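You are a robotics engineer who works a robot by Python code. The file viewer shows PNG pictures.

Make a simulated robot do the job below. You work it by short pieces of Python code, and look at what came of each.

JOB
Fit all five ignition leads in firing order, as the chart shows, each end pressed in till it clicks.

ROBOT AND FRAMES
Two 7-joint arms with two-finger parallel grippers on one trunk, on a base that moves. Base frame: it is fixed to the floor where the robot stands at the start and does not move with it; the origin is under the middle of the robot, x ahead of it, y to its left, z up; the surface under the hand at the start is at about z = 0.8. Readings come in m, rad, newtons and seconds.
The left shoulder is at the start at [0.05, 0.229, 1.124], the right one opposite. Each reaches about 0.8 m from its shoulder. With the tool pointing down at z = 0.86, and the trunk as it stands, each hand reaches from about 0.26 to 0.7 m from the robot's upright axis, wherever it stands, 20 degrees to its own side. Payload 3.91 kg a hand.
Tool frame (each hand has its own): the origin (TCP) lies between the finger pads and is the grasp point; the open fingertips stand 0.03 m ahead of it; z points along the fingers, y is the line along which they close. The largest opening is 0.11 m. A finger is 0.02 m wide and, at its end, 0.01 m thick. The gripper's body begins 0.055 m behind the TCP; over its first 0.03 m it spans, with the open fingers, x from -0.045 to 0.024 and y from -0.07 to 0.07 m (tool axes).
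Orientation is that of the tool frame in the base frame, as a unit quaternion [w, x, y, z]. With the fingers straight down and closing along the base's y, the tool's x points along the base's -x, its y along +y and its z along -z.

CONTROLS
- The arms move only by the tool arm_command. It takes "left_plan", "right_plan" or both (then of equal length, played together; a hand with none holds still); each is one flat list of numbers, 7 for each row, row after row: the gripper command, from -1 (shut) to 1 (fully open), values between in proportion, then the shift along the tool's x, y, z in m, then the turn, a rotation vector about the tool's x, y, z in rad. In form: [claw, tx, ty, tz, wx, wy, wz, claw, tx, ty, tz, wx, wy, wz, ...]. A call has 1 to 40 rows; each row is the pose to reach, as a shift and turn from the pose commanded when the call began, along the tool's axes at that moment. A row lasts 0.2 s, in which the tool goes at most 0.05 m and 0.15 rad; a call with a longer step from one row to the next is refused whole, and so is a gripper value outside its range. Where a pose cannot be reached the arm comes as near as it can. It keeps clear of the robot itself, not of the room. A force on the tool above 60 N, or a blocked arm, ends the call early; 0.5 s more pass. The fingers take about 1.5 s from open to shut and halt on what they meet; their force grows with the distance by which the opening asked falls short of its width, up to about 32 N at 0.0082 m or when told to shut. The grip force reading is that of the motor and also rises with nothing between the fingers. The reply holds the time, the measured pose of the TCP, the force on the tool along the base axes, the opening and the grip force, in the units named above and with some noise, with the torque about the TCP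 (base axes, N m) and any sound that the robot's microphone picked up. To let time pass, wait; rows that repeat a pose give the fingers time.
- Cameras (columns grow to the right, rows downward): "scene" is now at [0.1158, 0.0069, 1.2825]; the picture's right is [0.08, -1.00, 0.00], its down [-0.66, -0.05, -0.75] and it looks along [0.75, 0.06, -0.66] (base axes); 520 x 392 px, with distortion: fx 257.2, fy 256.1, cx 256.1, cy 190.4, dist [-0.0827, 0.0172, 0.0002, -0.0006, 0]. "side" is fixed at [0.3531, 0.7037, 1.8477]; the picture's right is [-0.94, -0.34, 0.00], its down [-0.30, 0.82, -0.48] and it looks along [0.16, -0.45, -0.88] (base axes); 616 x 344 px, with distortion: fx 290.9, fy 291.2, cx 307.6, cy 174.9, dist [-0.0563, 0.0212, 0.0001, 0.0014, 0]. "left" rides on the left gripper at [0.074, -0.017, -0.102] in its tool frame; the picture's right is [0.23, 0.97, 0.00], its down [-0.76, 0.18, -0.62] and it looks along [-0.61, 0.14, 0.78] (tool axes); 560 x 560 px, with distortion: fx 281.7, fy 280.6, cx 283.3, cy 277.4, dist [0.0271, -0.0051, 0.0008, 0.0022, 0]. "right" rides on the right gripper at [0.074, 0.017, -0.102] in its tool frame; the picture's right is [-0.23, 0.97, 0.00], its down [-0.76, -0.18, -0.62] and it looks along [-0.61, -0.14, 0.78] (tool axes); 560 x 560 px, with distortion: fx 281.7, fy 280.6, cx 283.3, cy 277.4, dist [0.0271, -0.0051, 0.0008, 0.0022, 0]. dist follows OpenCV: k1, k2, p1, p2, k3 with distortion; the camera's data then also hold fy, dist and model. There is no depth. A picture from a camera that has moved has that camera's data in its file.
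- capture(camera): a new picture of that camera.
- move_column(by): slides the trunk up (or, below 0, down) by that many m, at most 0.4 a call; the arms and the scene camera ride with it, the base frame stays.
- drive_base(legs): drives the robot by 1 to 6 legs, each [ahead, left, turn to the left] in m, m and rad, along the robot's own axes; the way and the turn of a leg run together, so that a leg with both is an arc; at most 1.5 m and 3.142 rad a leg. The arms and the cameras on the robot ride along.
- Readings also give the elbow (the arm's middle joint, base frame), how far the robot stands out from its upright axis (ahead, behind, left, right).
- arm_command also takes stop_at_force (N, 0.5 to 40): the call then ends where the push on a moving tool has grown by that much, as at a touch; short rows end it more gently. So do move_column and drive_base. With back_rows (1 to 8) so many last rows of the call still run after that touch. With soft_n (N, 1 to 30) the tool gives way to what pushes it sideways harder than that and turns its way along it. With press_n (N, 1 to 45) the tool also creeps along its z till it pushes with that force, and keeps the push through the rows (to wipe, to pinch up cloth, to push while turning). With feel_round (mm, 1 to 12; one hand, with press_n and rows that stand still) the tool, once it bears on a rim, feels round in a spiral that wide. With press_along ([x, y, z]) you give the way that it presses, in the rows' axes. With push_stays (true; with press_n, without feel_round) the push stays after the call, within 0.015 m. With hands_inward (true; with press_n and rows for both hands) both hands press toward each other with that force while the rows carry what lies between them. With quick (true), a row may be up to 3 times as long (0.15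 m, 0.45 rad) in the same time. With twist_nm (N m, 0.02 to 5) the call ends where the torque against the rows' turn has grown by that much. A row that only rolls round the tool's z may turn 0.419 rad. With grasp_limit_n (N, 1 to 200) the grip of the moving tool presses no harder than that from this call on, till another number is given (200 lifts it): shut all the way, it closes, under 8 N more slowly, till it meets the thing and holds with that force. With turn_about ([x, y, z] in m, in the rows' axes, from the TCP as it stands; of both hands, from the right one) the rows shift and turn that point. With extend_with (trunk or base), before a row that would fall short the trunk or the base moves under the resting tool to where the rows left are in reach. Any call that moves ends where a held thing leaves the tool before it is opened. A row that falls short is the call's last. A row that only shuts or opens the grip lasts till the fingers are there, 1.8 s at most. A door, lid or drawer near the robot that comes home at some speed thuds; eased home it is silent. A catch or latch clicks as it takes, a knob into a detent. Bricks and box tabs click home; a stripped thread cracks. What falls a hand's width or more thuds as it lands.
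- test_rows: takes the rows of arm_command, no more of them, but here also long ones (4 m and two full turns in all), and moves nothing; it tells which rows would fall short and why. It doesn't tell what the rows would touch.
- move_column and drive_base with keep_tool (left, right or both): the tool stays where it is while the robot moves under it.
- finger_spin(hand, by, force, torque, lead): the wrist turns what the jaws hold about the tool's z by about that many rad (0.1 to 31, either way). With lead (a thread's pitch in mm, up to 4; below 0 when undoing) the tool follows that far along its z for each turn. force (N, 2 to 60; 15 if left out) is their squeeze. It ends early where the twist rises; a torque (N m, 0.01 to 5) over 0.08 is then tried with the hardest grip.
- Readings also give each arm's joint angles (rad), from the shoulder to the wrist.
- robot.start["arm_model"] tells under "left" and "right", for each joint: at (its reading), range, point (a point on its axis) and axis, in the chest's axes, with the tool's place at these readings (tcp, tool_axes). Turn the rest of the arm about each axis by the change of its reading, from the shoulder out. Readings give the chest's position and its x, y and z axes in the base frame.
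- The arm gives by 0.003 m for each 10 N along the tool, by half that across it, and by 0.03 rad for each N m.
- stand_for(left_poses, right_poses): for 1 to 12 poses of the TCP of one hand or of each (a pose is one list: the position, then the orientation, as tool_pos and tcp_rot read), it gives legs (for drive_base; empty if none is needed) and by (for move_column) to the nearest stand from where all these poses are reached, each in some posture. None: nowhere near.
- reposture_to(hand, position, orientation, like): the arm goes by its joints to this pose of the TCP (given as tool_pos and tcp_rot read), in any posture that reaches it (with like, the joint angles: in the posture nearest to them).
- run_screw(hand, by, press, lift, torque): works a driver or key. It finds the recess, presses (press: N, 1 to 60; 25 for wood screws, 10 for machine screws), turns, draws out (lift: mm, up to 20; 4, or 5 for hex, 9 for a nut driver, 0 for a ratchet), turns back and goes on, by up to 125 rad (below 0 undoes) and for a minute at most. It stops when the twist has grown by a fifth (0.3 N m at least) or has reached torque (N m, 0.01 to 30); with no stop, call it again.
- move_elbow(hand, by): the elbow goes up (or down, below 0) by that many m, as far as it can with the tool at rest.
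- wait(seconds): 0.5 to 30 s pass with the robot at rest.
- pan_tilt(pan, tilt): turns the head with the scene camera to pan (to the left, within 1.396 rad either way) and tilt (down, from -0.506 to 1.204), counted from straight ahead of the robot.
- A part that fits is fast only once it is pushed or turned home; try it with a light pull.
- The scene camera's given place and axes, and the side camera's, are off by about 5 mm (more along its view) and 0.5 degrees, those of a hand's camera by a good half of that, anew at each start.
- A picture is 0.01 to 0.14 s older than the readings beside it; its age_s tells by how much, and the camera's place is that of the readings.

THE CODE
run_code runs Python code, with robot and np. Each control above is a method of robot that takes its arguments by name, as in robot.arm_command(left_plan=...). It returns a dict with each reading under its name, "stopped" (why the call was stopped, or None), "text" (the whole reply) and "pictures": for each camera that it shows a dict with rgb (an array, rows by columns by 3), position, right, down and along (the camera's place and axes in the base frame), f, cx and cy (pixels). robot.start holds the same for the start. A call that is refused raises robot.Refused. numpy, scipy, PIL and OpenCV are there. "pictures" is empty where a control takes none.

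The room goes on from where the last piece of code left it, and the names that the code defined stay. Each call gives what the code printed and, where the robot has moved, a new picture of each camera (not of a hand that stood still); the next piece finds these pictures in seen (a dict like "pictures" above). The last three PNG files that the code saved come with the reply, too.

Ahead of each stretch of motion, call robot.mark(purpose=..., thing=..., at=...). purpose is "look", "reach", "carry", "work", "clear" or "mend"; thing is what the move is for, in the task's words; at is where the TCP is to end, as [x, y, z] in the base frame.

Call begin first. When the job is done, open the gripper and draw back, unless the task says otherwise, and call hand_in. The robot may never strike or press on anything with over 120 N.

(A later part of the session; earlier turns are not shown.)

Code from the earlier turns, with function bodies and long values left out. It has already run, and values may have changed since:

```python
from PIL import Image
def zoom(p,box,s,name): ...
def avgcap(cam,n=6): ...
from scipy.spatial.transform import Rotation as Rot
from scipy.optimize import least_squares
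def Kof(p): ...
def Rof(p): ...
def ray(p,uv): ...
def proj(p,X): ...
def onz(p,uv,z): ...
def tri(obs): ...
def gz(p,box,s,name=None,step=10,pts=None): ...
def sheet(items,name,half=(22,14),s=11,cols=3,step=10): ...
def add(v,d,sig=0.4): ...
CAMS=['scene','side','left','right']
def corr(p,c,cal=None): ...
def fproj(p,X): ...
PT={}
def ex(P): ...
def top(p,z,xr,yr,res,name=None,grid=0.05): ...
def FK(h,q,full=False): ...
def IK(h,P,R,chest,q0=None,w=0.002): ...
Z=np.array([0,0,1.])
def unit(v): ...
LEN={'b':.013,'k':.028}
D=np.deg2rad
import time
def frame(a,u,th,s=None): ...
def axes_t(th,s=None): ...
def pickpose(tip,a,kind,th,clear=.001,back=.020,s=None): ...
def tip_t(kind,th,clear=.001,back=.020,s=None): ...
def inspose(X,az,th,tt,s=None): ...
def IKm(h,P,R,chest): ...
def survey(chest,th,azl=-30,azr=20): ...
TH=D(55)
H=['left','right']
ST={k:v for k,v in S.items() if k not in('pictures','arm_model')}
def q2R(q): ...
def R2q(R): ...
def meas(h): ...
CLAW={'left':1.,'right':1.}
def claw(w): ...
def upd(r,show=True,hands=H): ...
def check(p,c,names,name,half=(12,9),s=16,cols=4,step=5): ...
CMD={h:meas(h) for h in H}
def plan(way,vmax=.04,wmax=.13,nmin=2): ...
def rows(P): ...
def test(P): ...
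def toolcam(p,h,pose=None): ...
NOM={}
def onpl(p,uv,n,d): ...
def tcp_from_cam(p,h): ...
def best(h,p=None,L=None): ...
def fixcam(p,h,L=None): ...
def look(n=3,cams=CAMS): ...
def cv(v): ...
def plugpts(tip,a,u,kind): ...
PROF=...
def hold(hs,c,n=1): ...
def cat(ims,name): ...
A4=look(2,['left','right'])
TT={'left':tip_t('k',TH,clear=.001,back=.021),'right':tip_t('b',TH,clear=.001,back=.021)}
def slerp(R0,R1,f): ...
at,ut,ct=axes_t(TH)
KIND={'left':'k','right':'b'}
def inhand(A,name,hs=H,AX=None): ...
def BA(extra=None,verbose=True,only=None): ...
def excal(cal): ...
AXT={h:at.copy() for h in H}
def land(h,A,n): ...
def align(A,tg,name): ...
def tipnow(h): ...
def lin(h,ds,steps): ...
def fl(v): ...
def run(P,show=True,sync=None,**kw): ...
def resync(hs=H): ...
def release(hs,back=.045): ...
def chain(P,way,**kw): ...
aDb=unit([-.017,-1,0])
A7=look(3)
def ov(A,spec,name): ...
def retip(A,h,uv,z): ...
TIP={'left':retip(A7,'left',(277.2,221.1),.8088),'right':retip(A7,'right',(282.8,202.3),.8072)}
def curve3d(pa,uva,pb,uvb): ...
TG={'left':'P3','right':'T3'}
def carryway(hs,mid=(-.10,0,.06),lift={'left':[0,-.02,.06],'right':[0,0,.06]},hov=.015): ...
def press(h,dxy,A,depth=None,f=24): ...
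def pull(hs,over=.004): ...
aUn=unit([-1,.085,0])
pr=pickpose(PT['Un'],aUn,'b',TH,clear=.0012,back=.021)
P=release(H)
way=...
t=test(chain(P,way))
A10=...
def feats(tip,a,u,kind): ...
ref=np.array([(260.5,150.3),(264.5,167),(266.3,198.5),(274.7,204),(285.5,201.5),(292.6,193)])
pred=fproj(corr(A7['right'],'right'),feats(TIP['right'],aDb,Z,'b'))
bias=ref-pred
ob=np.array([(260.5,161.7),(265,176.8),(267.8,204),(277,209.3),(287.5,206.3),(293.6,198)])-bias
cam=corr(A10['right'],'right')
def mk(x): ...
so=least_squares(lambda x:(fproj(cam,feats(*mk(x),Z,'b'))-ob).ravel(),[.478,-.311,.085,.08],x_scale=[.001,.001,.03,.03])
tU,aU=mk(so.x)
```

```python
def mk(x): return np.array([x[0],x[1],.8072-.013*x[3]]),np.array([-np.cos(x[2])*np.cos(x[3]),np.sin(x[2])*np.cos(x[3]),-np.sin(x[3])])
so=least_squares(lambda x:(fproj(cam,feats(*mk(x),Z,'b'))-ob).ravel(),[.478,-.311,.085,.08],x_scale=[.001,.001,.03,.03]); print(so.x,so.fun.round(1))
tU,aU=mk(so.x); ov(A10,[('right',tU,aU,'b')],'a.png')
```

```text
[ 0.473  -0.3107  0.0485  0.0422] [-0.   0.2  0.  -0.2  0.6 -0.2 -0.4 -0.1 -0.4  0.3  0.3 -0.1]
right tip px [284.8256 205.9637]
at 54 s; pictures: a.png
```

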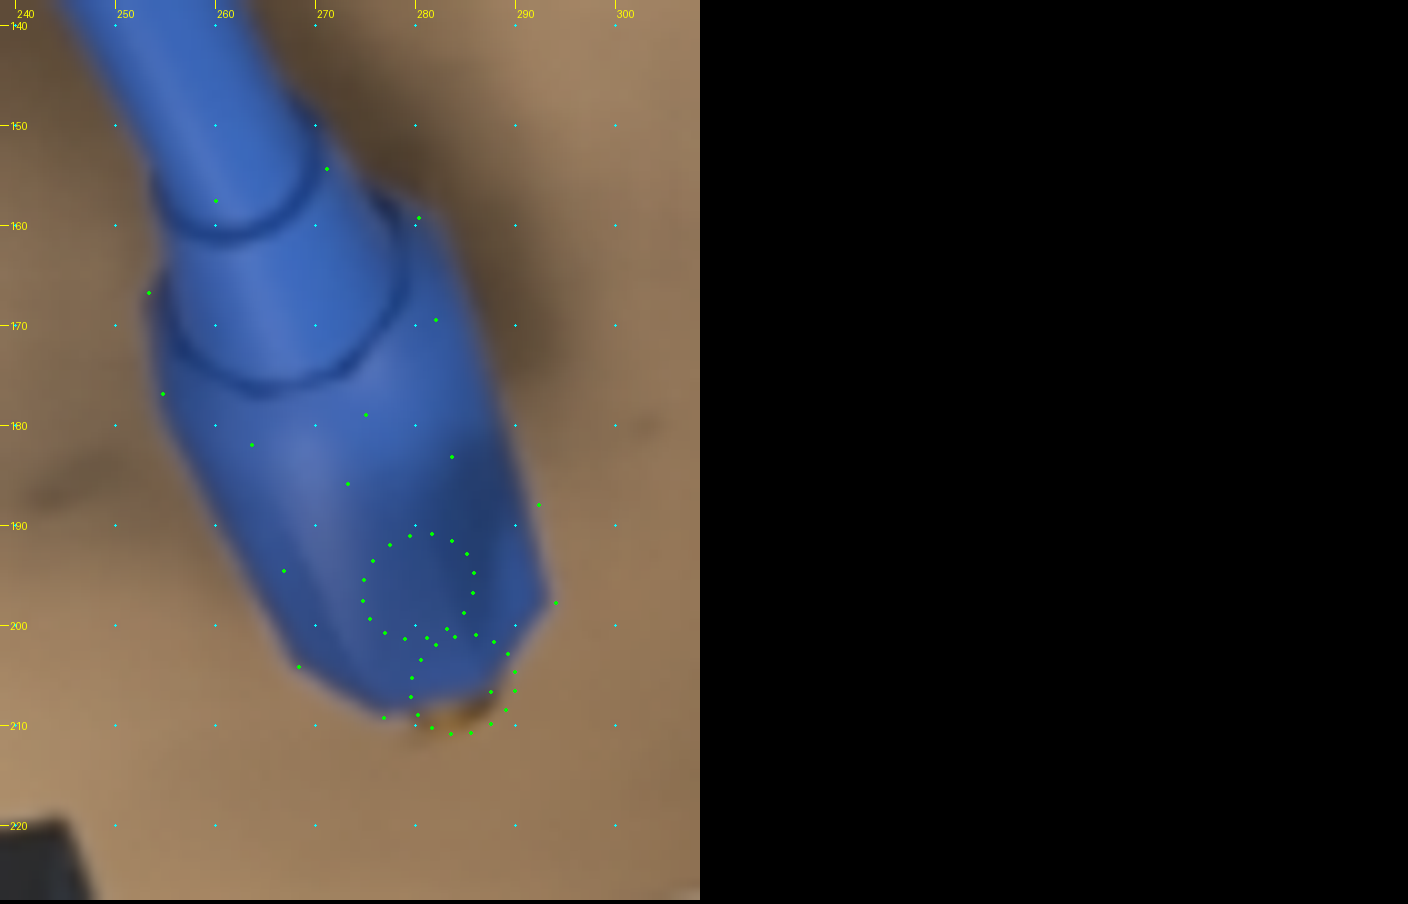

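```python
tU,res=tri([(cam,(284.4,205.7)),(cv('rt0'),(180.6,190.3)),(cv('rt1'),(74.3,164.3))]); print(tU,res)
aU=unit([-1,.06,-.045])
def grasppose(tip,a,u,kind,hh=None,back=.021):
    a=unit(a);u=unit(u-a*(a@u));R=frame(a,u,TH)
    tt=ct+(hh or {'b':.007,'k':.008}[kind])*ut+(LEN[kind]+back)*at
    return np.array(tip)-R@tt,R
pr=grasppose(tU,aU,Z,'b',hh=.0075); print(pr[0],(pr[0]+pr[1]@ct))
assert (pr[0]+pr[1]@ct)[2]>.801
r=run(plan({'right':[pr]},vmax=.01),stop_at_force=6)
if not r['stopped']: r=run(hold(['right'],-1))
A11=look(2,['right']); h='right'
P_,R_=A11[h]['tcp']; t_=R_.T@(tU-P_); print(h,t_,TT[h]); t_[1]=0; TT[h]=t_
cat([gz(A11[h],(245,190,315,280),9,pts=fproj(corr(NOM[h],h),plugpts(TT[h],at,ut,'b'))),gz(A4[h],(245,190,315,280),9)],'a.png')
```

```text
[ 0.4784 -0.3109  0.8091] [array([-0.9, -0.5]), array([0. , 0.1]), array([-0.6, -0.2])]
[ 0.5202 -0.3134  0.8338] [ 0.5126 -0.313   0.8031]
t 56.2 stopped: None | right joints allow a turn about the tool's z of: [2.967, -2.967]
  right p [ 0.5208 -0.3127  0.8345] F [ 0.1 -0.1 -0.8] T [ 0.02  0.02 -0.01] w 0.0328 g 0.0 q [ 1.54  0.87 -2.05  0.94 -1.23  1.72  0.07]
   right off [0.     0.0004 0.0009] [-0.0044 -0.0009 -0.0009]
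t 57.0 stopped: None | left_mean force: [-0.21, 0.11, -0.15] / right_mean force: [0.01, -0.11, 0.35] / right joints allow a turn about the tool's z of: [2.967, -2.967]
  right p [ 0.5208 -0.3126  0.834 ] F [0.7 0.3 0.9] T [ 0.01  0.02 -0.01] w 0.0144 g 31.9 q [ 1.54  0.87 -2.05  0.94 -1.23  1.72  0.07]
   right off [-0.0001  0.0003 -0.0003] [-0.0014 -0.0004 -0.0009]
right [-0.022   0.0005  0.0435] [-0.021   0.0004  0.0453]
at 57 s; pictures: scene, right, side, a.png
```

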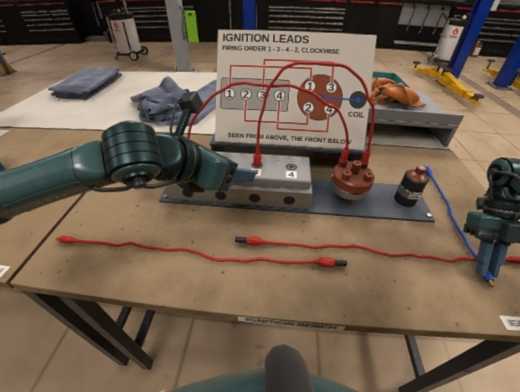

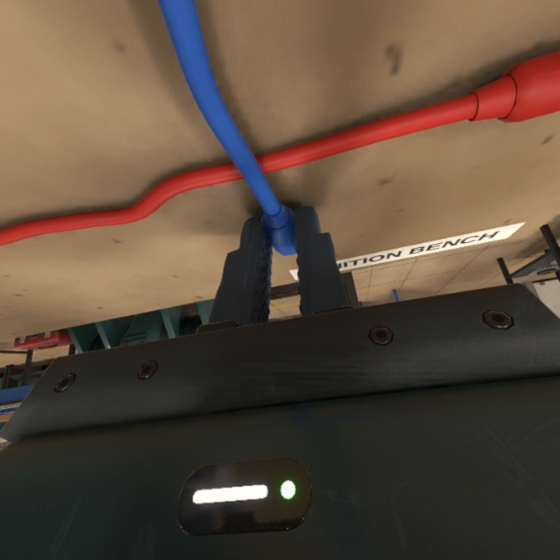

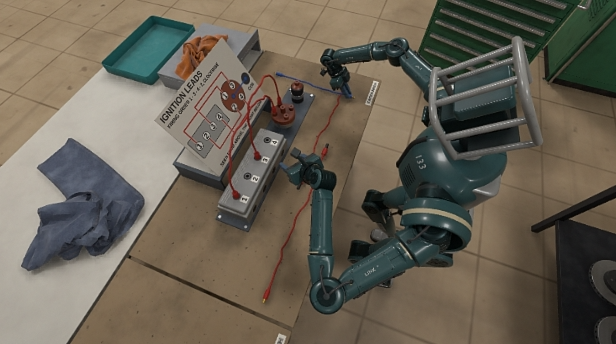

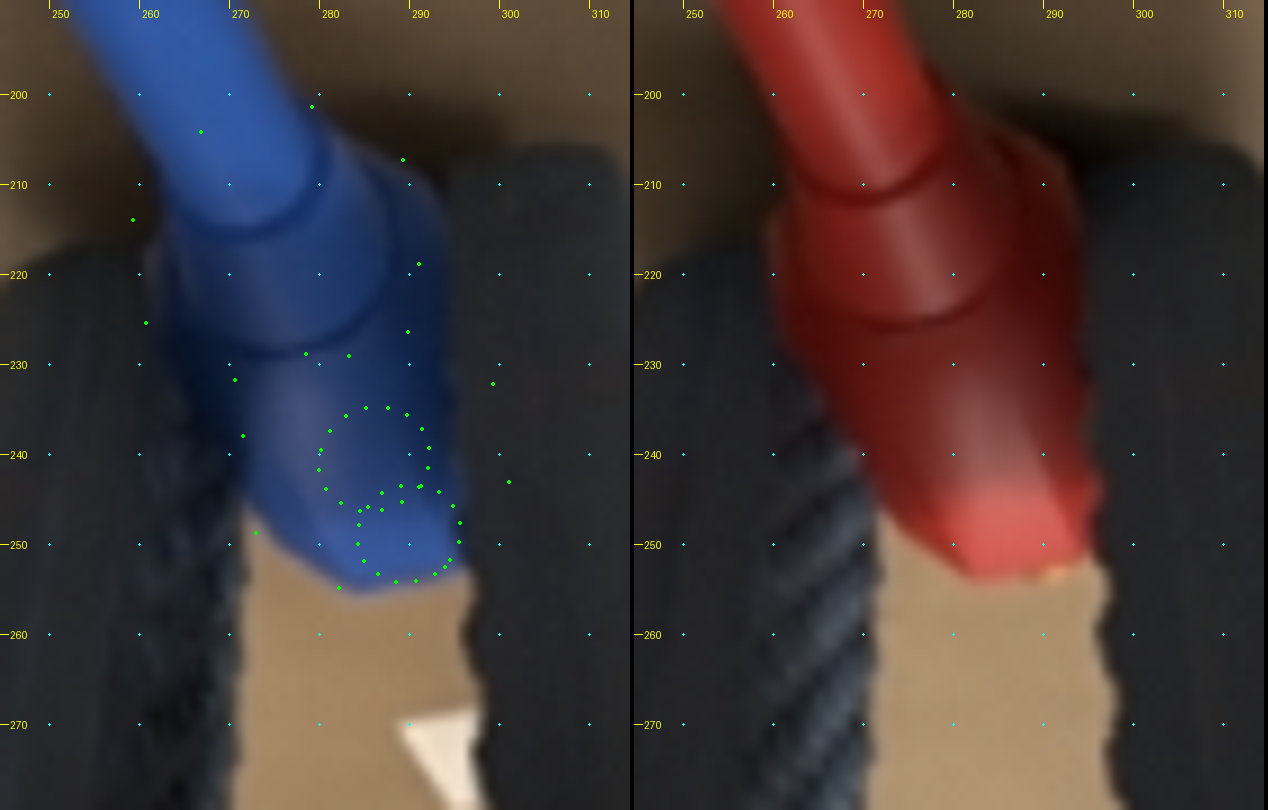

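```python
AXT['right']=axes_t(D(53))[0]; TT['right']=TT['right']+[0,.0005,0]
def hangR(yaw,dip):
    # plug axis points at azimuth yaw, dipped below level by dip
    hd=np.array([np.cos(yaw),np.sin(yaw),0]); a=np.cos(dip)*hd-np.sin(dip)*Z; u=np.sin(dip)*hd+np.cos(dip)*Z
    return frame(a,u,TH)
g=([.47,-.29,1.08],hangR(D(185),D(35)))
P=plan({'right':[g]},vmax=.025)
t=test(P)
if 'every row' in t['text']:
    robot.mark(purpose='carry',thing='blue coil lead',at=[.5,-.2,1.1])
    r=run(P)
```

```text
12 rows: every row is in reach
t 59.9 stopped: None | right joints allow a turn about the tool's z of: [2.618, -3.316]
  right p [ 0.469  -0.2915  1.0804] F [ 0.5 -0.4  0.5] T [ 0.02  0.07 -0.05] w 0.0144 g 31.8 q [ 2.17  1.36 -1.8   1.73 -1.39  1.91  0.29]
   right off [-0.0005 -0.0017 -0.0001] [0.006  0.0028 0.0023]
at 60 s; pictures: scene, right, side
```

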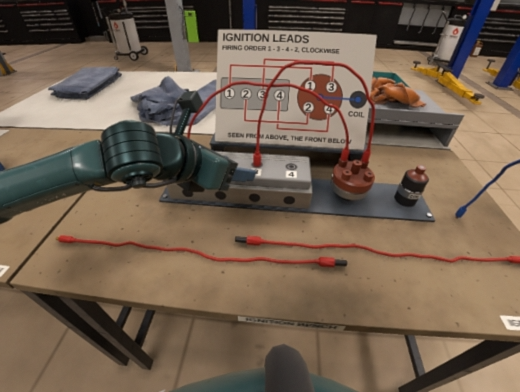

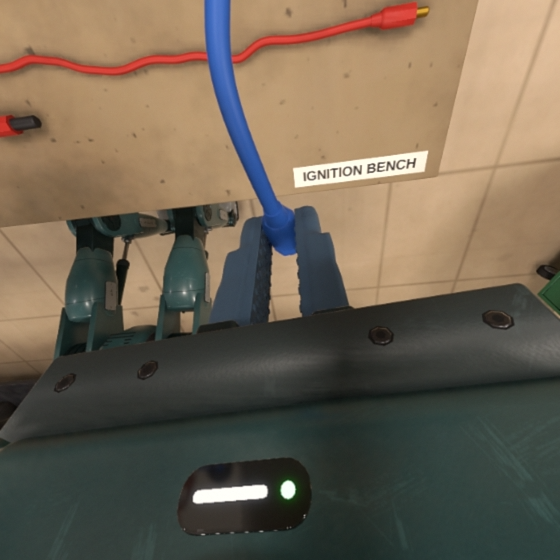

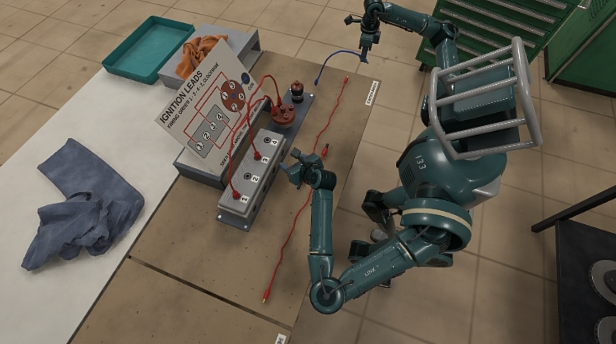

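```python
A12=look(3)
cat([gz(A12['scene'],(440,150,520,230),9),gz(A12['side'],(305,35,380,95),10)],'a.png')
csc=corr(A12['scene'],'scene'); csd=corr(A12['side'],'side')
print(tri([(csc,(461,212)),(csd,(316.7,82))]))
def rod(ang0,L,lb,mb,N=40,boot=.042):
    # planar cantilever; lb=(EI/w)^(1/3), mb= boot weight in cable lengths; ang0 = exit angle above level
    from scipy.optimize import minimize
    ds=L/N
    def E(th):
        t=np.r_[ang0,th]; z=np.cumsum(np.sin(th))*ds
        k=np.diff(t); k[0]*=np.sqrt(2)
        return (.5*lb**3*np.sum(k**2)/ds+np.sum(z-.5*ds*np.sin(th))*ds+mb*(z[-1]+boot/2*np.sin(th[-1])))*100
    th=minimize(E,np.linspace(ang0,-1.2,N),method='BFGS').x
    return np.c_[np.cumsum(np.cos(th))*ds,np.cumsum(np.sin(th))*ds],th
P_,R_=A12['right']['tcp']; root=P_+R_@(TT['right']-.042*AXT['right']); print(root)
for lb in(.12,.14,.16,.18,.2):
    for mb in(.1,.25):
        X,th=rod(D(37),.345,lb,mb); print(lb,mb,X[-1]+.015*np.array([np.cos(th[-1]),np.sin(th[-1])]),np.rad2deg(th[-1]))
```

```text
(array([ 0.6724, -0.3293,  0.8271]), [array([-0.4,  0.2]), array([ 0.1, -0.2])])
[ 0.4808 -0.291   1.0616]
0.12 0.1 [ 0.135  -0.2828] -85.37942481839539
0.12 0.25 [ 0.107  -0.2967] -88.69552021142825
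0.14 0.1 [ 0.1787 -0.2567] -78.77940851084065
0.14 0.25 [ 0.1388 -0.2782] -85.94482643440516
0.16 0.1 [ 0.2252 -0.2226] -69.14818666532422
0.16 0.25 [ 0.1739 -0.2564] -81.04496616221476
0.18 0.1 [ 0.2697 -0.1789] -57.188653411706916
0.18 0.25 [ 0.2109 -0.2302] -74.00229142265573
0.2 0.1 [ 0.307  -0.1263] -43.85596763821842
0.2 0.25 [ 0.2476 -0.1982] -65.13506219185896
at 61 s; pictures: a.png
```

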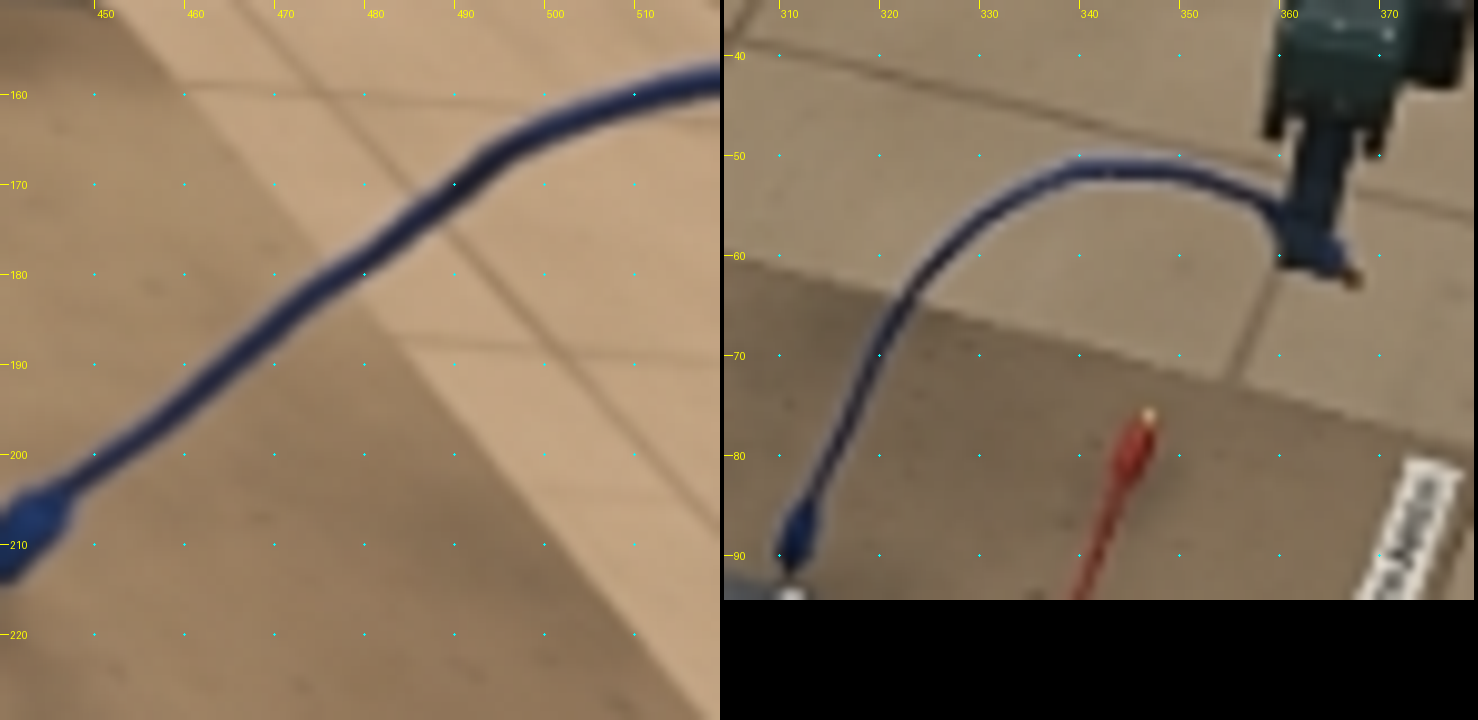

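```python
def bluetip(p,box):
    im=p['rgb'][box[1]:box[3],box[0]:box[2]].astype(int); m=(im[...,2]>im[...,0]+12)
    v,u=np.nonzero(m); k=v>=v.max()-6; return np.array([u[k].mean()+box[0],v[k].mean()+box[1]])
for i in range(8):
    t0=time.time(); p=robot.capture(camera='scene')['pictures']['scene']; print(bluetip(p,(432,150,520,250)),round(time.time()-t0,2)); time.sleep(.15)
Image.fromarray(p['rgb']).save('a.png')
```

```text
[441.2917 209.6458] 0.7
[441.2917 209.6458] 0.38
[441.2917 209.6458] 0.59
[441.2917 209.6458] 0.39
[441.2917 209.6458] 0.39
[441.2917 209.6458] 0.38
[441.2917 209.6458] 0.62
[441.2917 209.6458] 0.41
at 61 s; pictures: a.png
```

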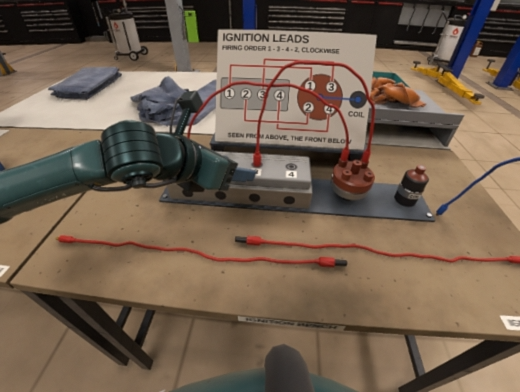

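```python
def look(n=1,cams=CAMS):
    A={c:robot.capture(camera=c)['pictures'][c] for c in cams}
    for h in H:
        if h in A: A[h]=fixcam(A[h],h)
    return A
print(tri([(csc,(442.3,208)),(csd,(311.6,88))]))
for dip in(35,50,60,70,80):
    for lb,mb in((.145,.1),(.17,.25)):
        X,th=rod(D(dip+2),.335,lb,mb); print(dip,lb,mb,X[-1]+.015*np.array([np.cos(th[-1]),np.sin(th[-1])]),np.rad2deg(th[-1]),X[:,1].max())
for dip in(0,35,60):
    X,th=rod(D(dip),.57,.16,.2); print('red',dip,X[-1],np.rad2deg(th[-1]))
```

```text
(array([ 0.6826, -0.2832,  0.8275]), [array([-0.6,  0.3]), array([ 0.1, -0.3])])
35 0.145 0.1 [ 0.1932 -0.2362] -74.99968673474018 0.011039137075421451
35 0.17 0.25 [ 0.194 -0.232] -76.40915376479005 0.011915741817112215
50 0.145 0.1 [ 0.2065 -0.2096] -72.55242289853878 0.020678185337933794
50 0.17 0.25 [ 0.2064 -0.205 ] -74.22649520053099 0.021956811392975385
60 0.145 0.1 [ 0.2138 -0.1905] -70.74404094645298 0.02816356346895956
60 0.17 0.25 [ 0.2128 -0.1858] -72.62421863469845 0.029930202122649484
70 0.145 0.1 [ 0.2197 -0.1704] -68.75552517627563 0.03638976373455556
70 0.17 0.25 [ 0.2177 -0.1657] -70.87425246944812 0.03861836156527219
80 0.145 0.1 [ 0.2242 -0.1491] -66.54088813002497 0.045352441148092774
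80 0.17 0.25 [ 0.2211 -0.1448] -68.9420790436189 0.04786145135946043
red 0 [ 0.1141 -0.525 ] -89.51120346942261
red 35 [ 0.1448 -0.4866] -89.28175442125803
red 60 [ 0.1594 -0.4544] -89.08863859334792
at 61 s; pictures: none, as the robot has not moved
```

```python
tb,tk=tip_t('b',TH,back=.021),tip_t('k',TH,back=.021)
for cy in(.15,.03,-.05):
    ch=np.array([.08,cy,1.124]); print(cy)
    for h,n,g,q7 in [('left','TC-30',inspose(PT['TC'],D(-30),TH,tb),0),('left','TC-40',inspose(PT['TC'],D(-40),TH,tb),0),('right','CO',inspose(PT['CO'],D(45),TH,tb),0),
        ('left','grab',grasppose([.5,-.04,.89],[0,.32,-.95],[-.64,.77,0],'b'),0),('right','hang',([.5,-.27,1.12],hangR(D(270),D(60))),0),
        ('left','Bk',pickpose(PT['Bk'],(0,1,0),'k',TH),0),('right','Bb',pickpose(PT['Bb'],(0,-1,0),'b',TH),0),('left','P4',inspose(PT['P4'],D(-30),TH,tk),0),('right','T4',inspose(PT['T4'],D(35),TH,tb),0),
        ('left','Ck',pickpose(PT['Ck'],(0,-1,0),'k',TH),2),('left','P2',inspose(PT['P2'],D(-25),TH,tk),0),('right','T2',inspose(PT['T2'],D(10),TH,tb),0)]:
        q,e,m=IK(h,np.array(g[0]),g[1],ch,[1.2,.6,-1.1,1.5,-1.2,1.3,q7]); print('  ',h,n,q.round(2),'%.4f %.2f'%(e,m))
print(onz(csc,(452,385),0),onz(cv('sc0'),(368,372),0),ST['stands out'])
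cr=corr(A12['right'],'right'); print([onz(cr,uv,.1) for uv in[(237,205),(237,228),(165,210)]])
```

```text
0.15
   left TC-30 [ 1.54 -0.19 -1.71  0.93 -2.28  0.73  0.99] 0.0000 0.21
   left TC-40 [ 1.5  -0.13 -1.64  0.93 -2.12  0.62  0.66] 0.0000 0.27
   right CO [ 1.15  0.99 -1.02  1.11 -1.13  0.97 -0.95] 0.0000 1.04
   left grab [ 1.62 -0.1  -1.76  1.73 -2.3   1.17  1.1 ] 0.0000 0.30
   right hang [ 2.08  1.28 -1.67  1.42 -1.03  1.87 -1.27] 0.0000 0.14
   left Bk [ 1.52 -0.14 -2.    1.05 -1.63  1.74 -0.38] 0.0000 0.26
   right Bb [ 1.37  1.14 -1.73  1.43 -2.19  1.45 -1.13] 0.0000 0.56
   left P4 [ 1.45  0.32 -1.58  1.41 -2.38  0.75  0.9 ] 0.0000 0.48
   right T4 [ 1.16  1.   -1.21  1.64 -1.77  0.64 -0.02] 0.0000 0.87
   left Ck [ 0.95  0.21 -1.21  1.54 -1.94  1.17  2.71] 0.0000 0.29
   left P2 [ 1.28  0.74 -1.35  1.6  -2.27  0.74  0.61] 0.0000 0.59
   right T2 [ 1.31  0.82 -1.44  1.82 -2.57  0.97  1.09] 0.0000 0.30
0.03
   left TC-30 [ 1.51  0.21 -1.64  1.35 -2.37  0.77  0.98] 0.0000 0.50
   left TC-40 [ 1.45  0.26 -1.55  1.32 -2.17  0.66  0.61] 0.0000 0.66
   right CO [ 1.02  0.85 -0.85  1.39 -1.54  0.9  -0.54] 0.0000 1.11
   left grab [ 1.59  0.3  -1.75  2.1  -2.38  1.19  1.06] 0.0000 0.41
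   right hang [ 2.01  1.19 -1.59  1.7  -0.98  1.69 -0.93] 0.0000 0.32
   left Bk [ 1.61  0.21 -2.09  1.41 -1.67  1.65 -0.36] 0.0000 0.36
   right Bb [ 1.49  0.98 -1.9   1.62 -2.11  1.59 -0.81] 0.0000 0.42
   left P4 [ 1.31  0.63 -1.39  1.56 -2.26  0.73  0.6 ] 0.0000 0.60
   right T4 [ 1.22  0.76 -1.29  1.69 -2.17  0.73  0.43] 0.0000 0.69
   left Ck [ 0.99  0.58 -1.26  1.75 -1.74  1.09  2.58] 0.0000 0.42
   left P2 [ 1.22  0.96 -1.26  1.54 -1.92  0.63  0.18] 0.0000 0.94
   right T2 [ 1.55  0.48 -1.74  1.71 -2.58  1.06  1.42] 0.0000 0.28
-0.05
   left TC-30 [ 1.42  0.45 -1.52  1.51 -2.35  0.77  0.83] 0.0000 0.51
   left TC-40 [ 1.38  0.48 -1.45  1.46 -2.1   0.67  0.44] 0.0000 0.76
   right CO [ 1.24  0.81 -1.23  1.47 -1.59  0.7  -0.27] 0.0000 1.04
   left grab [ 1.43  0.61 -1.62  2.28 -2.41  1.2   0.85] 0.0000 0.24
   right hang [ 1.99  1.05 -1.56  1.79 -0.97  1.56 -0.73] 0.0000 0.44
   left Bk [ 1.62  0.44 -2.09  1.54 -1.78  1.63 -0.43] 0.0000 0.38
   right Bb [ 1.57  0.79 -2.01  1.67 -1.99  1.63 -0.61] 0.0000 0.38
   left P4 [ 1.25  0.81 -1.31  1.58 -2.07  0.67  0.35] 0.0000 0.79
   right T4 [ 1.3   0.56 -1.39  1.64 -2.32  0.77  0.66] 0.0000 0.54
   left Ck [ 1.08  0.82 -1.38  1.8  -1.53  0.99  2.4 ] 0.0000 0.60
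   left P2 [ 1.17  1.05 -1.18  1.41 -1.6   0.62 -0.2 ] 0.0000 1.10
   right T2 [ 1.62  0.22 -1.84  1.54 -2.52  1.07  1.54] 0.0000 0.35
[ 0.4678 -0.6558  0.    ] [ 0.4211 -0.4536  0.    ] [0.537, 0.295, 0.518, 0.587]
[array([ 0.0784, -0.0431,  0.1   ]), array([-0.0249, -0.0171,  0.1   ]), array([0.0981, 0.2562, 0.1   ])]
at 61 s; pictures: none, as the robot has not moved
```

```python
robot.mark(purpose='carry',thing='blue coil lead',at=[.49,-.27,1.12])
r=upd(robot.drive_base(legs=[[0,-.13,0]],keep_tool='right')); print(r['robot x, y, heading'],r['chest position'])
resync()
Rr=hangR(D(270),D(60)); gR=(np.array([.49,-.27,1.12]),Rr)
root=gR[0]+Rr@(TT['right']-.042*AXT['right'])
aF=unit([0,np.cos(D(71.5)),-np.sin(D(71.5))]); tF=root+[0,.213,-.188]+.028*aF; print(tF)
gL=grasppose(tF,aF,[-.7,.7,0],'b',hh=.009)
way={'left':[(.5*(CMD['left'][0]+gL[0]-.075*gL[1][:,2]),slerp(CMD['left'][1],gL[1],.5)),(gL[0]-.075*gL[1][:,2],gL[1])],'right':[([.462,-.28,1.115],hangR(D(228),D(48))),gR]}
def smooth(P,N):
    # retime a planned path with a minimum-jerk profile
    out={}
    for h,L in P.items():
        L=[(CMD[h][0],CMD[h][1],CLAW[h])]+L; out[h]=L
    hs=list(P); n=len(out[hs[0]])
    d=[max(max(np.linalg.norm(out[h][i+1][0]-out[h][i][0])/.04,Rot.from_matrix(out[h][i][1].T@out[h][i+1][1]).magnitude()/.13) for h in hs)+1e-9 for i in range(n-1)]
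    s=np.r_[0,np.cumsum(d)]; tt=np.arange(1,N+1)/N; u=np.interp((10*tt**3-15*tt**4+6*tt**5)*s[-1],s,np.arange(n))
    res={}
    for h,L in out.items():
        res[h]=[]
        for x in u:
            i=min(int(x),n-2); f=x-i
            res[h].append((L[i][0]*(1-f)+L[i+1][0]*f,slerp(L[i][1],L[i+1][1],f),L[i][2]*(1-f)+L[i+1][2]*f))
    return res
P=smooth(plan(way,vmax=.01,wmax=.03),22)
t=test(P)
if 'every row' in t['text'] and not r['stopped']:
    r=run(P); B1=r['pictures']
```

```text
t 64.1 stopped: None | 
  left p [0.5695 0.1083 1.01  ] F [-0.8  0.3  0.7] T [ 0.04 -0.01  0.01] w 0.0603 g 0.1 q [ 1.23  0.86 -1.2   2.19 -2.32  1.04  0.77]
  right p [ 0.4698 -0.2911  1.0782] F [-0.2  0.3 -1. ] T [0.   0.05 0.  ] w 0.0144 g 32.1 q [ 2.16  1.16 -1.8   1.94 -1.23  1.78  0.7 ]
[0.0828, 0.0221, 0.003] [0.08, 0.0194, 1.1241]
[ 0.4905 -0.0299  0.8938]
22 rows: every row is in reach
t 69.0 stopped: None | left joints allow a turn about the tool's z of: [5.236, -2.443] / right joints allow a turn about the tool's z of: [4.014, -2.094]
  left p [ 0.4315 -0.003   0.9927] F [ 0.8 -0.2  0.2] T [ 0.02  0.03 -0.01] w 0.0603 g 0.0 q [ 1.36  0.35 -1.39  2.38 -2.39  1.66  1.01]
  right p [ 0.49   -0.2686  1.1217] F [-0.4  1.3 -1. ] T [-0.07 -0.03 -0.03] w 0.0144 g 31.9 q [ 2.04  1.2  -1.6   1.75 -0.97  1.67 -0.89]
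   left off [ 0.0005  0.0007 -0.0008] [-0.0004 -0.0017  0.0028]
   right off [-0.0003  0.0004  0.0007] [-0.0034 -0.0009  0.0027]
at 69 s; pictures: scene, right, left, side
```

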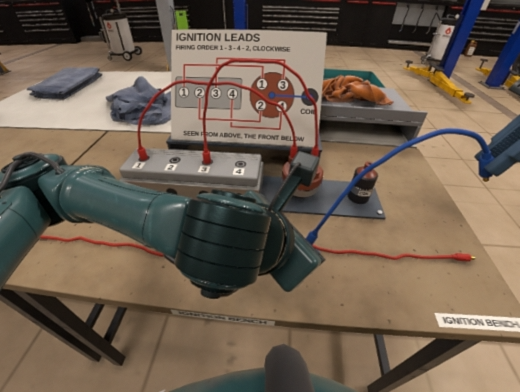

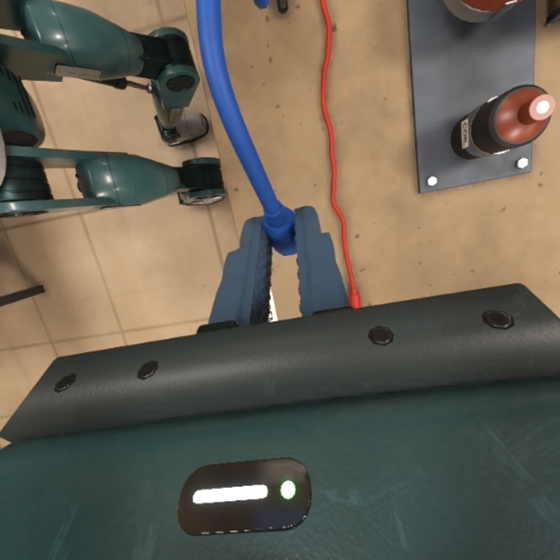

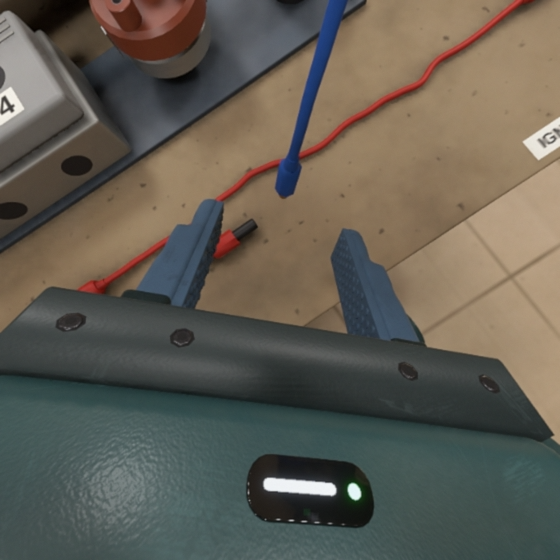

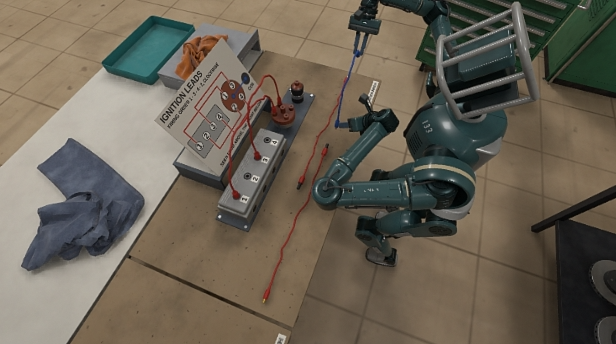

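```python
A13=look()
cat([gz(B1['left'],(265,130,315,210),8),gz(A13['left'],(265,130,315,210),8,step=5),gz(A13['scene'],(295,205,340,255),12,step=5)],'a.png')
cat([gz(A13['side'],(325,95,360,140),16,step=5),gz(A13['right'],(240,0,290,30),14,step=5)],'b.png')
```

```text
Traceback (most recent call last):
  File "code46", line 3, in <module>
    cat([gz(B1['left'],(265,130,315,210),8),gz(A13['left'],(265,130,315,210),8,step=5),gz(A13['scene'],(295,205,340,255),12,step=5)],'a.png')
            ~~^^^^^^^^
KeyError: 'left'
at 69 s; pictures: none, as the robot has not moved
```

```python
print(B1.keys(),seen.keys())
cat([gz(seen['left'],(265,130,315,210),8),gz(A13['left'],(265,130,315,210),8,step=5),gz(A13['scene'],(295,205,340,255),12,step=5)],'a.png')
cat([gz(A13['side'],(325,95,360,140),16,step=5),gz(A13['right'],(240,0,290,30),14,step=5)],'b.png')
```

```text
dict_keys([]) dict_keys(['scene', 'right', 'left', 'side'])
at 69 s; pictures: a.png, b.png
```

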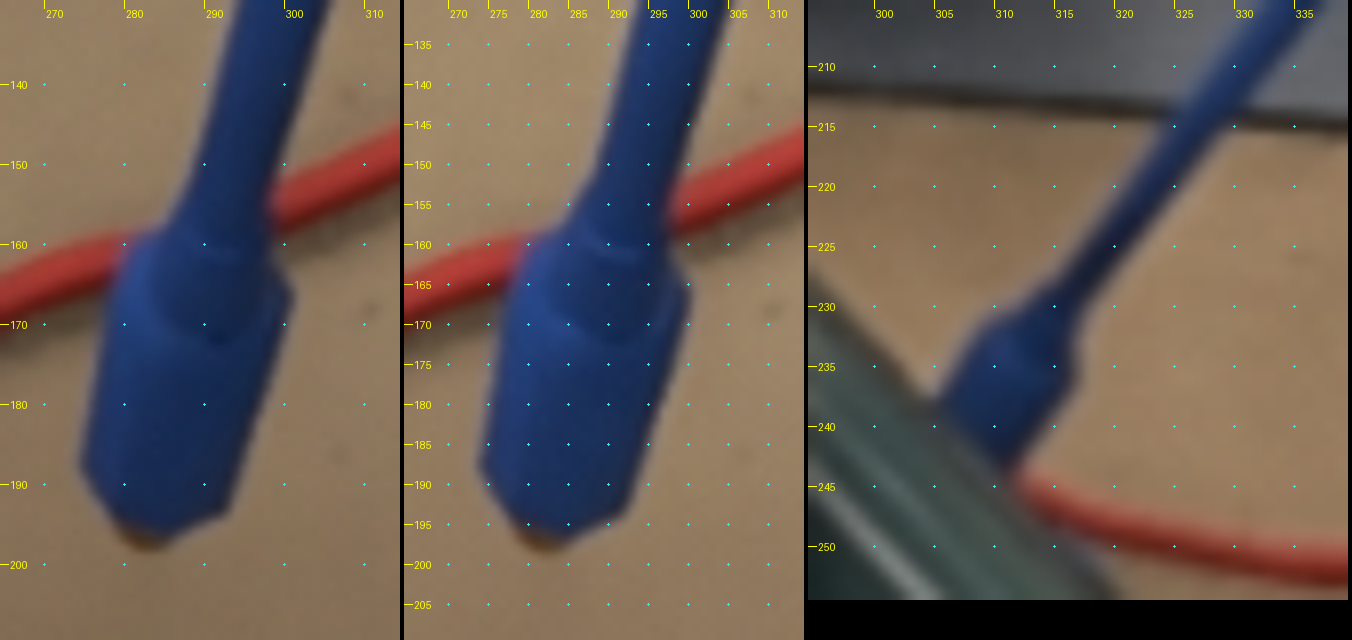

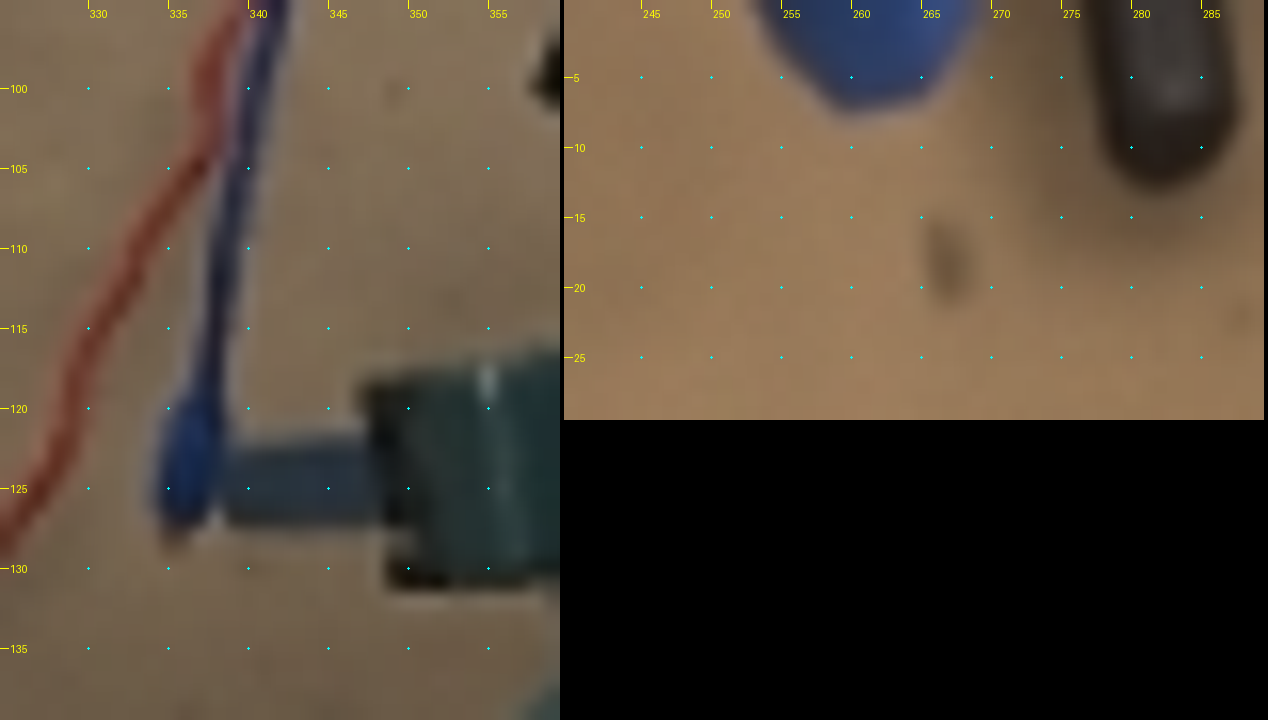

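```python
from scipy.spatial import ConvexHull
def bootpts(tip,a,u,kind):
    a=unit(a);u=unit(u-a*(a@u));v=np.cross(a,u); an=(np.arange(8)+.5)*np.pi/4
    pr_={'b':[(.013,.0087),(.0395,.0078),(.042,.0068)],'k':[(.028,.0108),(.0545,.0098),(.057,.0085)]}[kind]
    return np.array([tip-a*d+r_*(np.cos(t)*u+np.sin(t)*v) for d,r_ in pr_ for t in an])
def hulld(uv,pts):
    e=ConvexHull(uv).equations; return (np.array(pts,float)@e[:,:2].T+e[:,2]).max(1)
def fitplug(t0,a0,u0,kind,outl,axp,prior=None):
    a0=unit(a0);u0=unit(u0-a0*(a0@u0))
    def mk(x):
        R=Rot.from_rotvec(x[3:]).as_matrix(); return t0+x[:3],R@a0,R@u0
    def f(x):
        t,a,u=mk(x); r=[]
        for cam,pts,s in outl: r+=list(hulld(fproj(cam,bootpts(t,a,u,kind)),pts)/s)
        for cam,d,uv,s in axp:
            if d is None:
                p0,p1=fproj(cam,t),fproj(cam,t-.05*a); n=unit([-(p1-p0)[1],(p1-p0)[0]]); r.append((np.array(uv)-p0)@n/s)
            else: r+=list((fproj(cam,t-d*a)-uv)/s)
        r+=list(x/np.array([.03]*3+[.5]*3))
        if prior: r+=list(prior(t,a,u))
        return np.array(r)
    so=min([least_squares(f,np.r_[0,0,0,a0*k],x_scale=[.001]*3+[.03]*3) for k in(-.25,0,.25)],key=lambda s:s.cost)
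    print('res',so.fun.round(1)); return mk(so.x)
C={c:corr(A13[c],c) for c in CAMS}
tF2,aF2,uF2=fitplug(tF,aF,np.array([-.7,.7,0]),'b',
  [(C['left'],[(273.6,188),(277.8,194.8),(285.3,196.8),(292.2,193.7),(300.3,167),(277.8,166),(275.7,177),(296.4,180)],.4),
   (C['scene'],[(305.5,237.5),(308.5,232),(316.8,237),(312,243.5)],.6),
   (C['side'],[(334,125),(335,121)],.7),(C['right'],[(254,3),(259.3,7.7),(265.3,6.5),(268.5,1.5)],.7)],
  [(C['left'],0,(282.2,194.3),.6),(C['side'],0,(335.3,128.4),.7),(C['scene'],None,(320,223.3),.8),(C['left'],None,(294.2,149),.8),(C['side'],None,(337.8,115),.8)])
print(tF2,aF2,uF2,tF,aF)
sheet([(A13[c],fproj(C[c],tF2-.025*aF2),fproj(C[c],plugpts(tF2,aF2,uF2,'b'))) for c in('left','scene','side')],'a.png',(20,28),12,3,5)
gL2=grasppose(tF2,aF2,uF2,'b',hh=.008); print(gL2[0],gL[0],Rot.from_matrix(gL[1].T@gL2[1]).as_rotvec(), CMD['left'][1].T@(gL2[0]-CMD['left'][0]))
```

```text
res [ 0.7  1.1 -0.1 -0.5  0.8  2.2  0.6 -0.6 -1.9 -0.7  1.9  0.7 -0.6 -0.7  2.   1.1  0.2 -0.8  0.   1.5 -0.5  0.4  1.   0.6  0.2  0.2 -0.3 -0.3 -0.1  0.1 -0.3]
[ 0.4958 -0.0386  0.8853] [ 0.0023  0.2456 -0.9694] [-0.6202  0.7608  0.1913] [ 0.4905 -0.0299  0.8938] [ 0.      0.3173 -0.9483]
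[ 0.4819 -0.0322  0.9313] [ 0.475  -0.0296  0.9392] [-0.145   0.0568  0.042 ] [-0.0003 -0.0005  0.0854]
at 69 s; pictures: a.png
```

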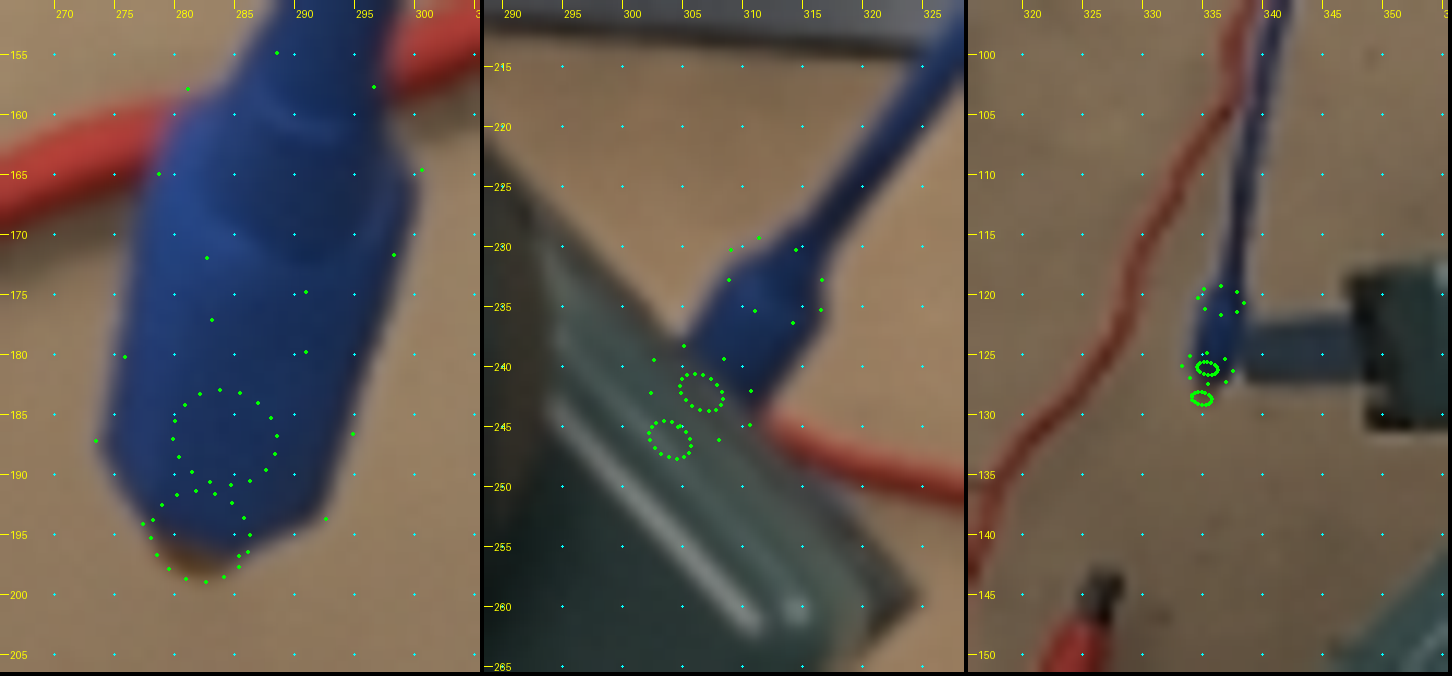

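```python
robot.mark(purpose='reach',thing='free end of the blue coil lead',at=fl(gL2[0]))
P=plan({'left':[(gL2[0],gL2[1],claw(.034))]},vmax=.02)
t=test(P)
if 'every row' in t['text']:
    r=run(P); A14=look(); KIND['left']='b'
    c=corr(A14['left'],'left')
    cat([gz(A14['left'],(235,185,335,285),8,pts=fproj(c,plugpts(tF2,aF2,uF2,'b')))],'a.png')
```

```text
7 rows: every row is in reach
t 70.9 stopped: None | left joints allow a turn about the tool's z of: [5.236, -2.967]
  left p [ 0.4812 -0.0326  0.9323] F [-0.7 -0.3 -0.3] T [-0.01  0.   -0.04] w 0.0353 g 0.2 q [ 1.23  0.42 -1.46  2.16 -2.48  1.26  0.78]
   left off [-0.0004 -0.0004  0.0003] [0.0036 0.002  0.0003]
at 71 s; pictures: scene, left, side, a.png
```

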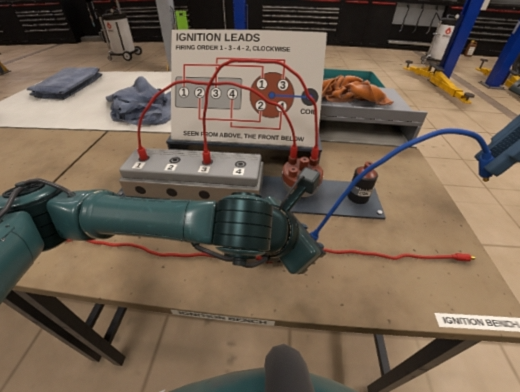

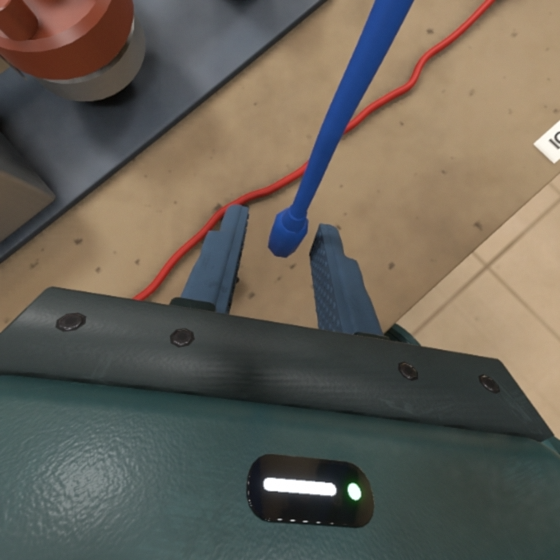

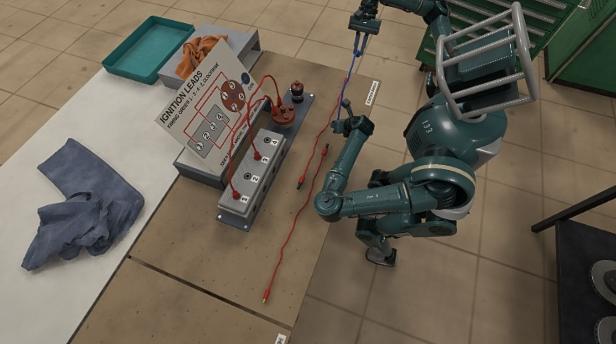

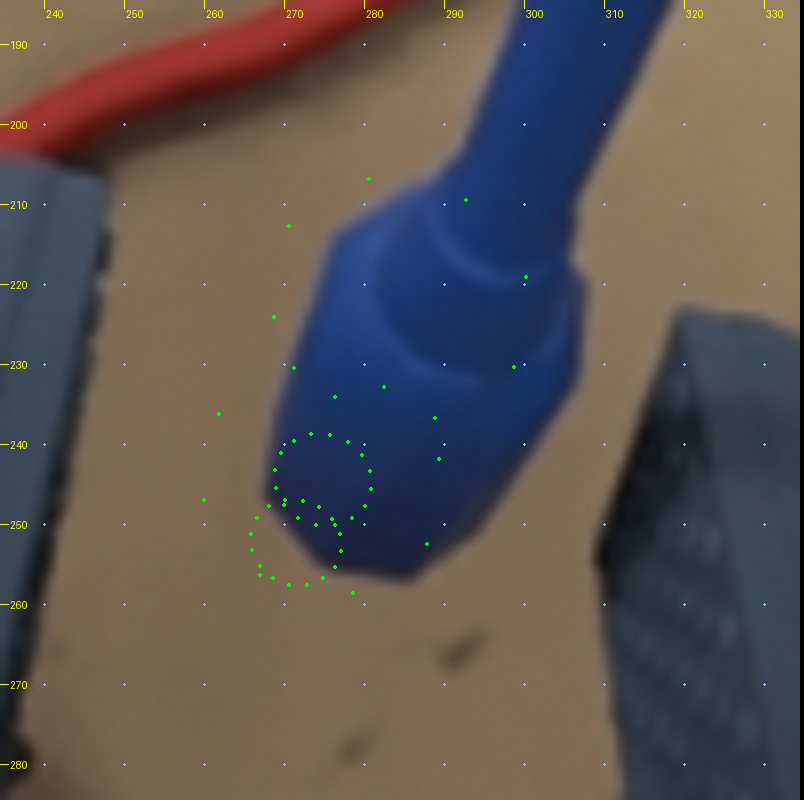

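```python
r=run(hold(['left'],-1)); A15=look()
P_,R_=A15['left']['tcp']; t_=R_.T@(tF2-P_); print(t_); t_[1]=0; TT['left']=t_
cat([gz(A15['left'],(250,195,315,270),12,pts=fproj(corr(NOM['left'],'left'),plugpts(TT['left'],at,ut,'b')),step=5),gz(A15['right'],(250,195,315,270),12,pts=fproj(corr(NOM['right'],'right'),plugpts(TT['right'],AXT['right'],ut,'b')),step=5)],'a.png')
```

```text
t 71.7 stopped: None | left_mean force: [0.03, -0.07, -0.11] / right_mean force: [0.01, -0.02, -0.36] / left joints allow a turn about the tool's z of: [5.236, -2.967]
  left p [ 0.4813 -0.0327  0.9326] F [-0.1 -0.6  0.2] T [-0.02 -0.02 -0.01] w 0.0149 g 31.9 q [ 1.23  0.42 -1.46  2.16 -2.49  1.26  0.78]
   left off [-0.      0.0004 -0.0003] [-0.0024 -0.0006 -0.0003]
[-0.0222 -0.0002  0.0431]
at 72 s; pictures: scene, left, side, a.png
```

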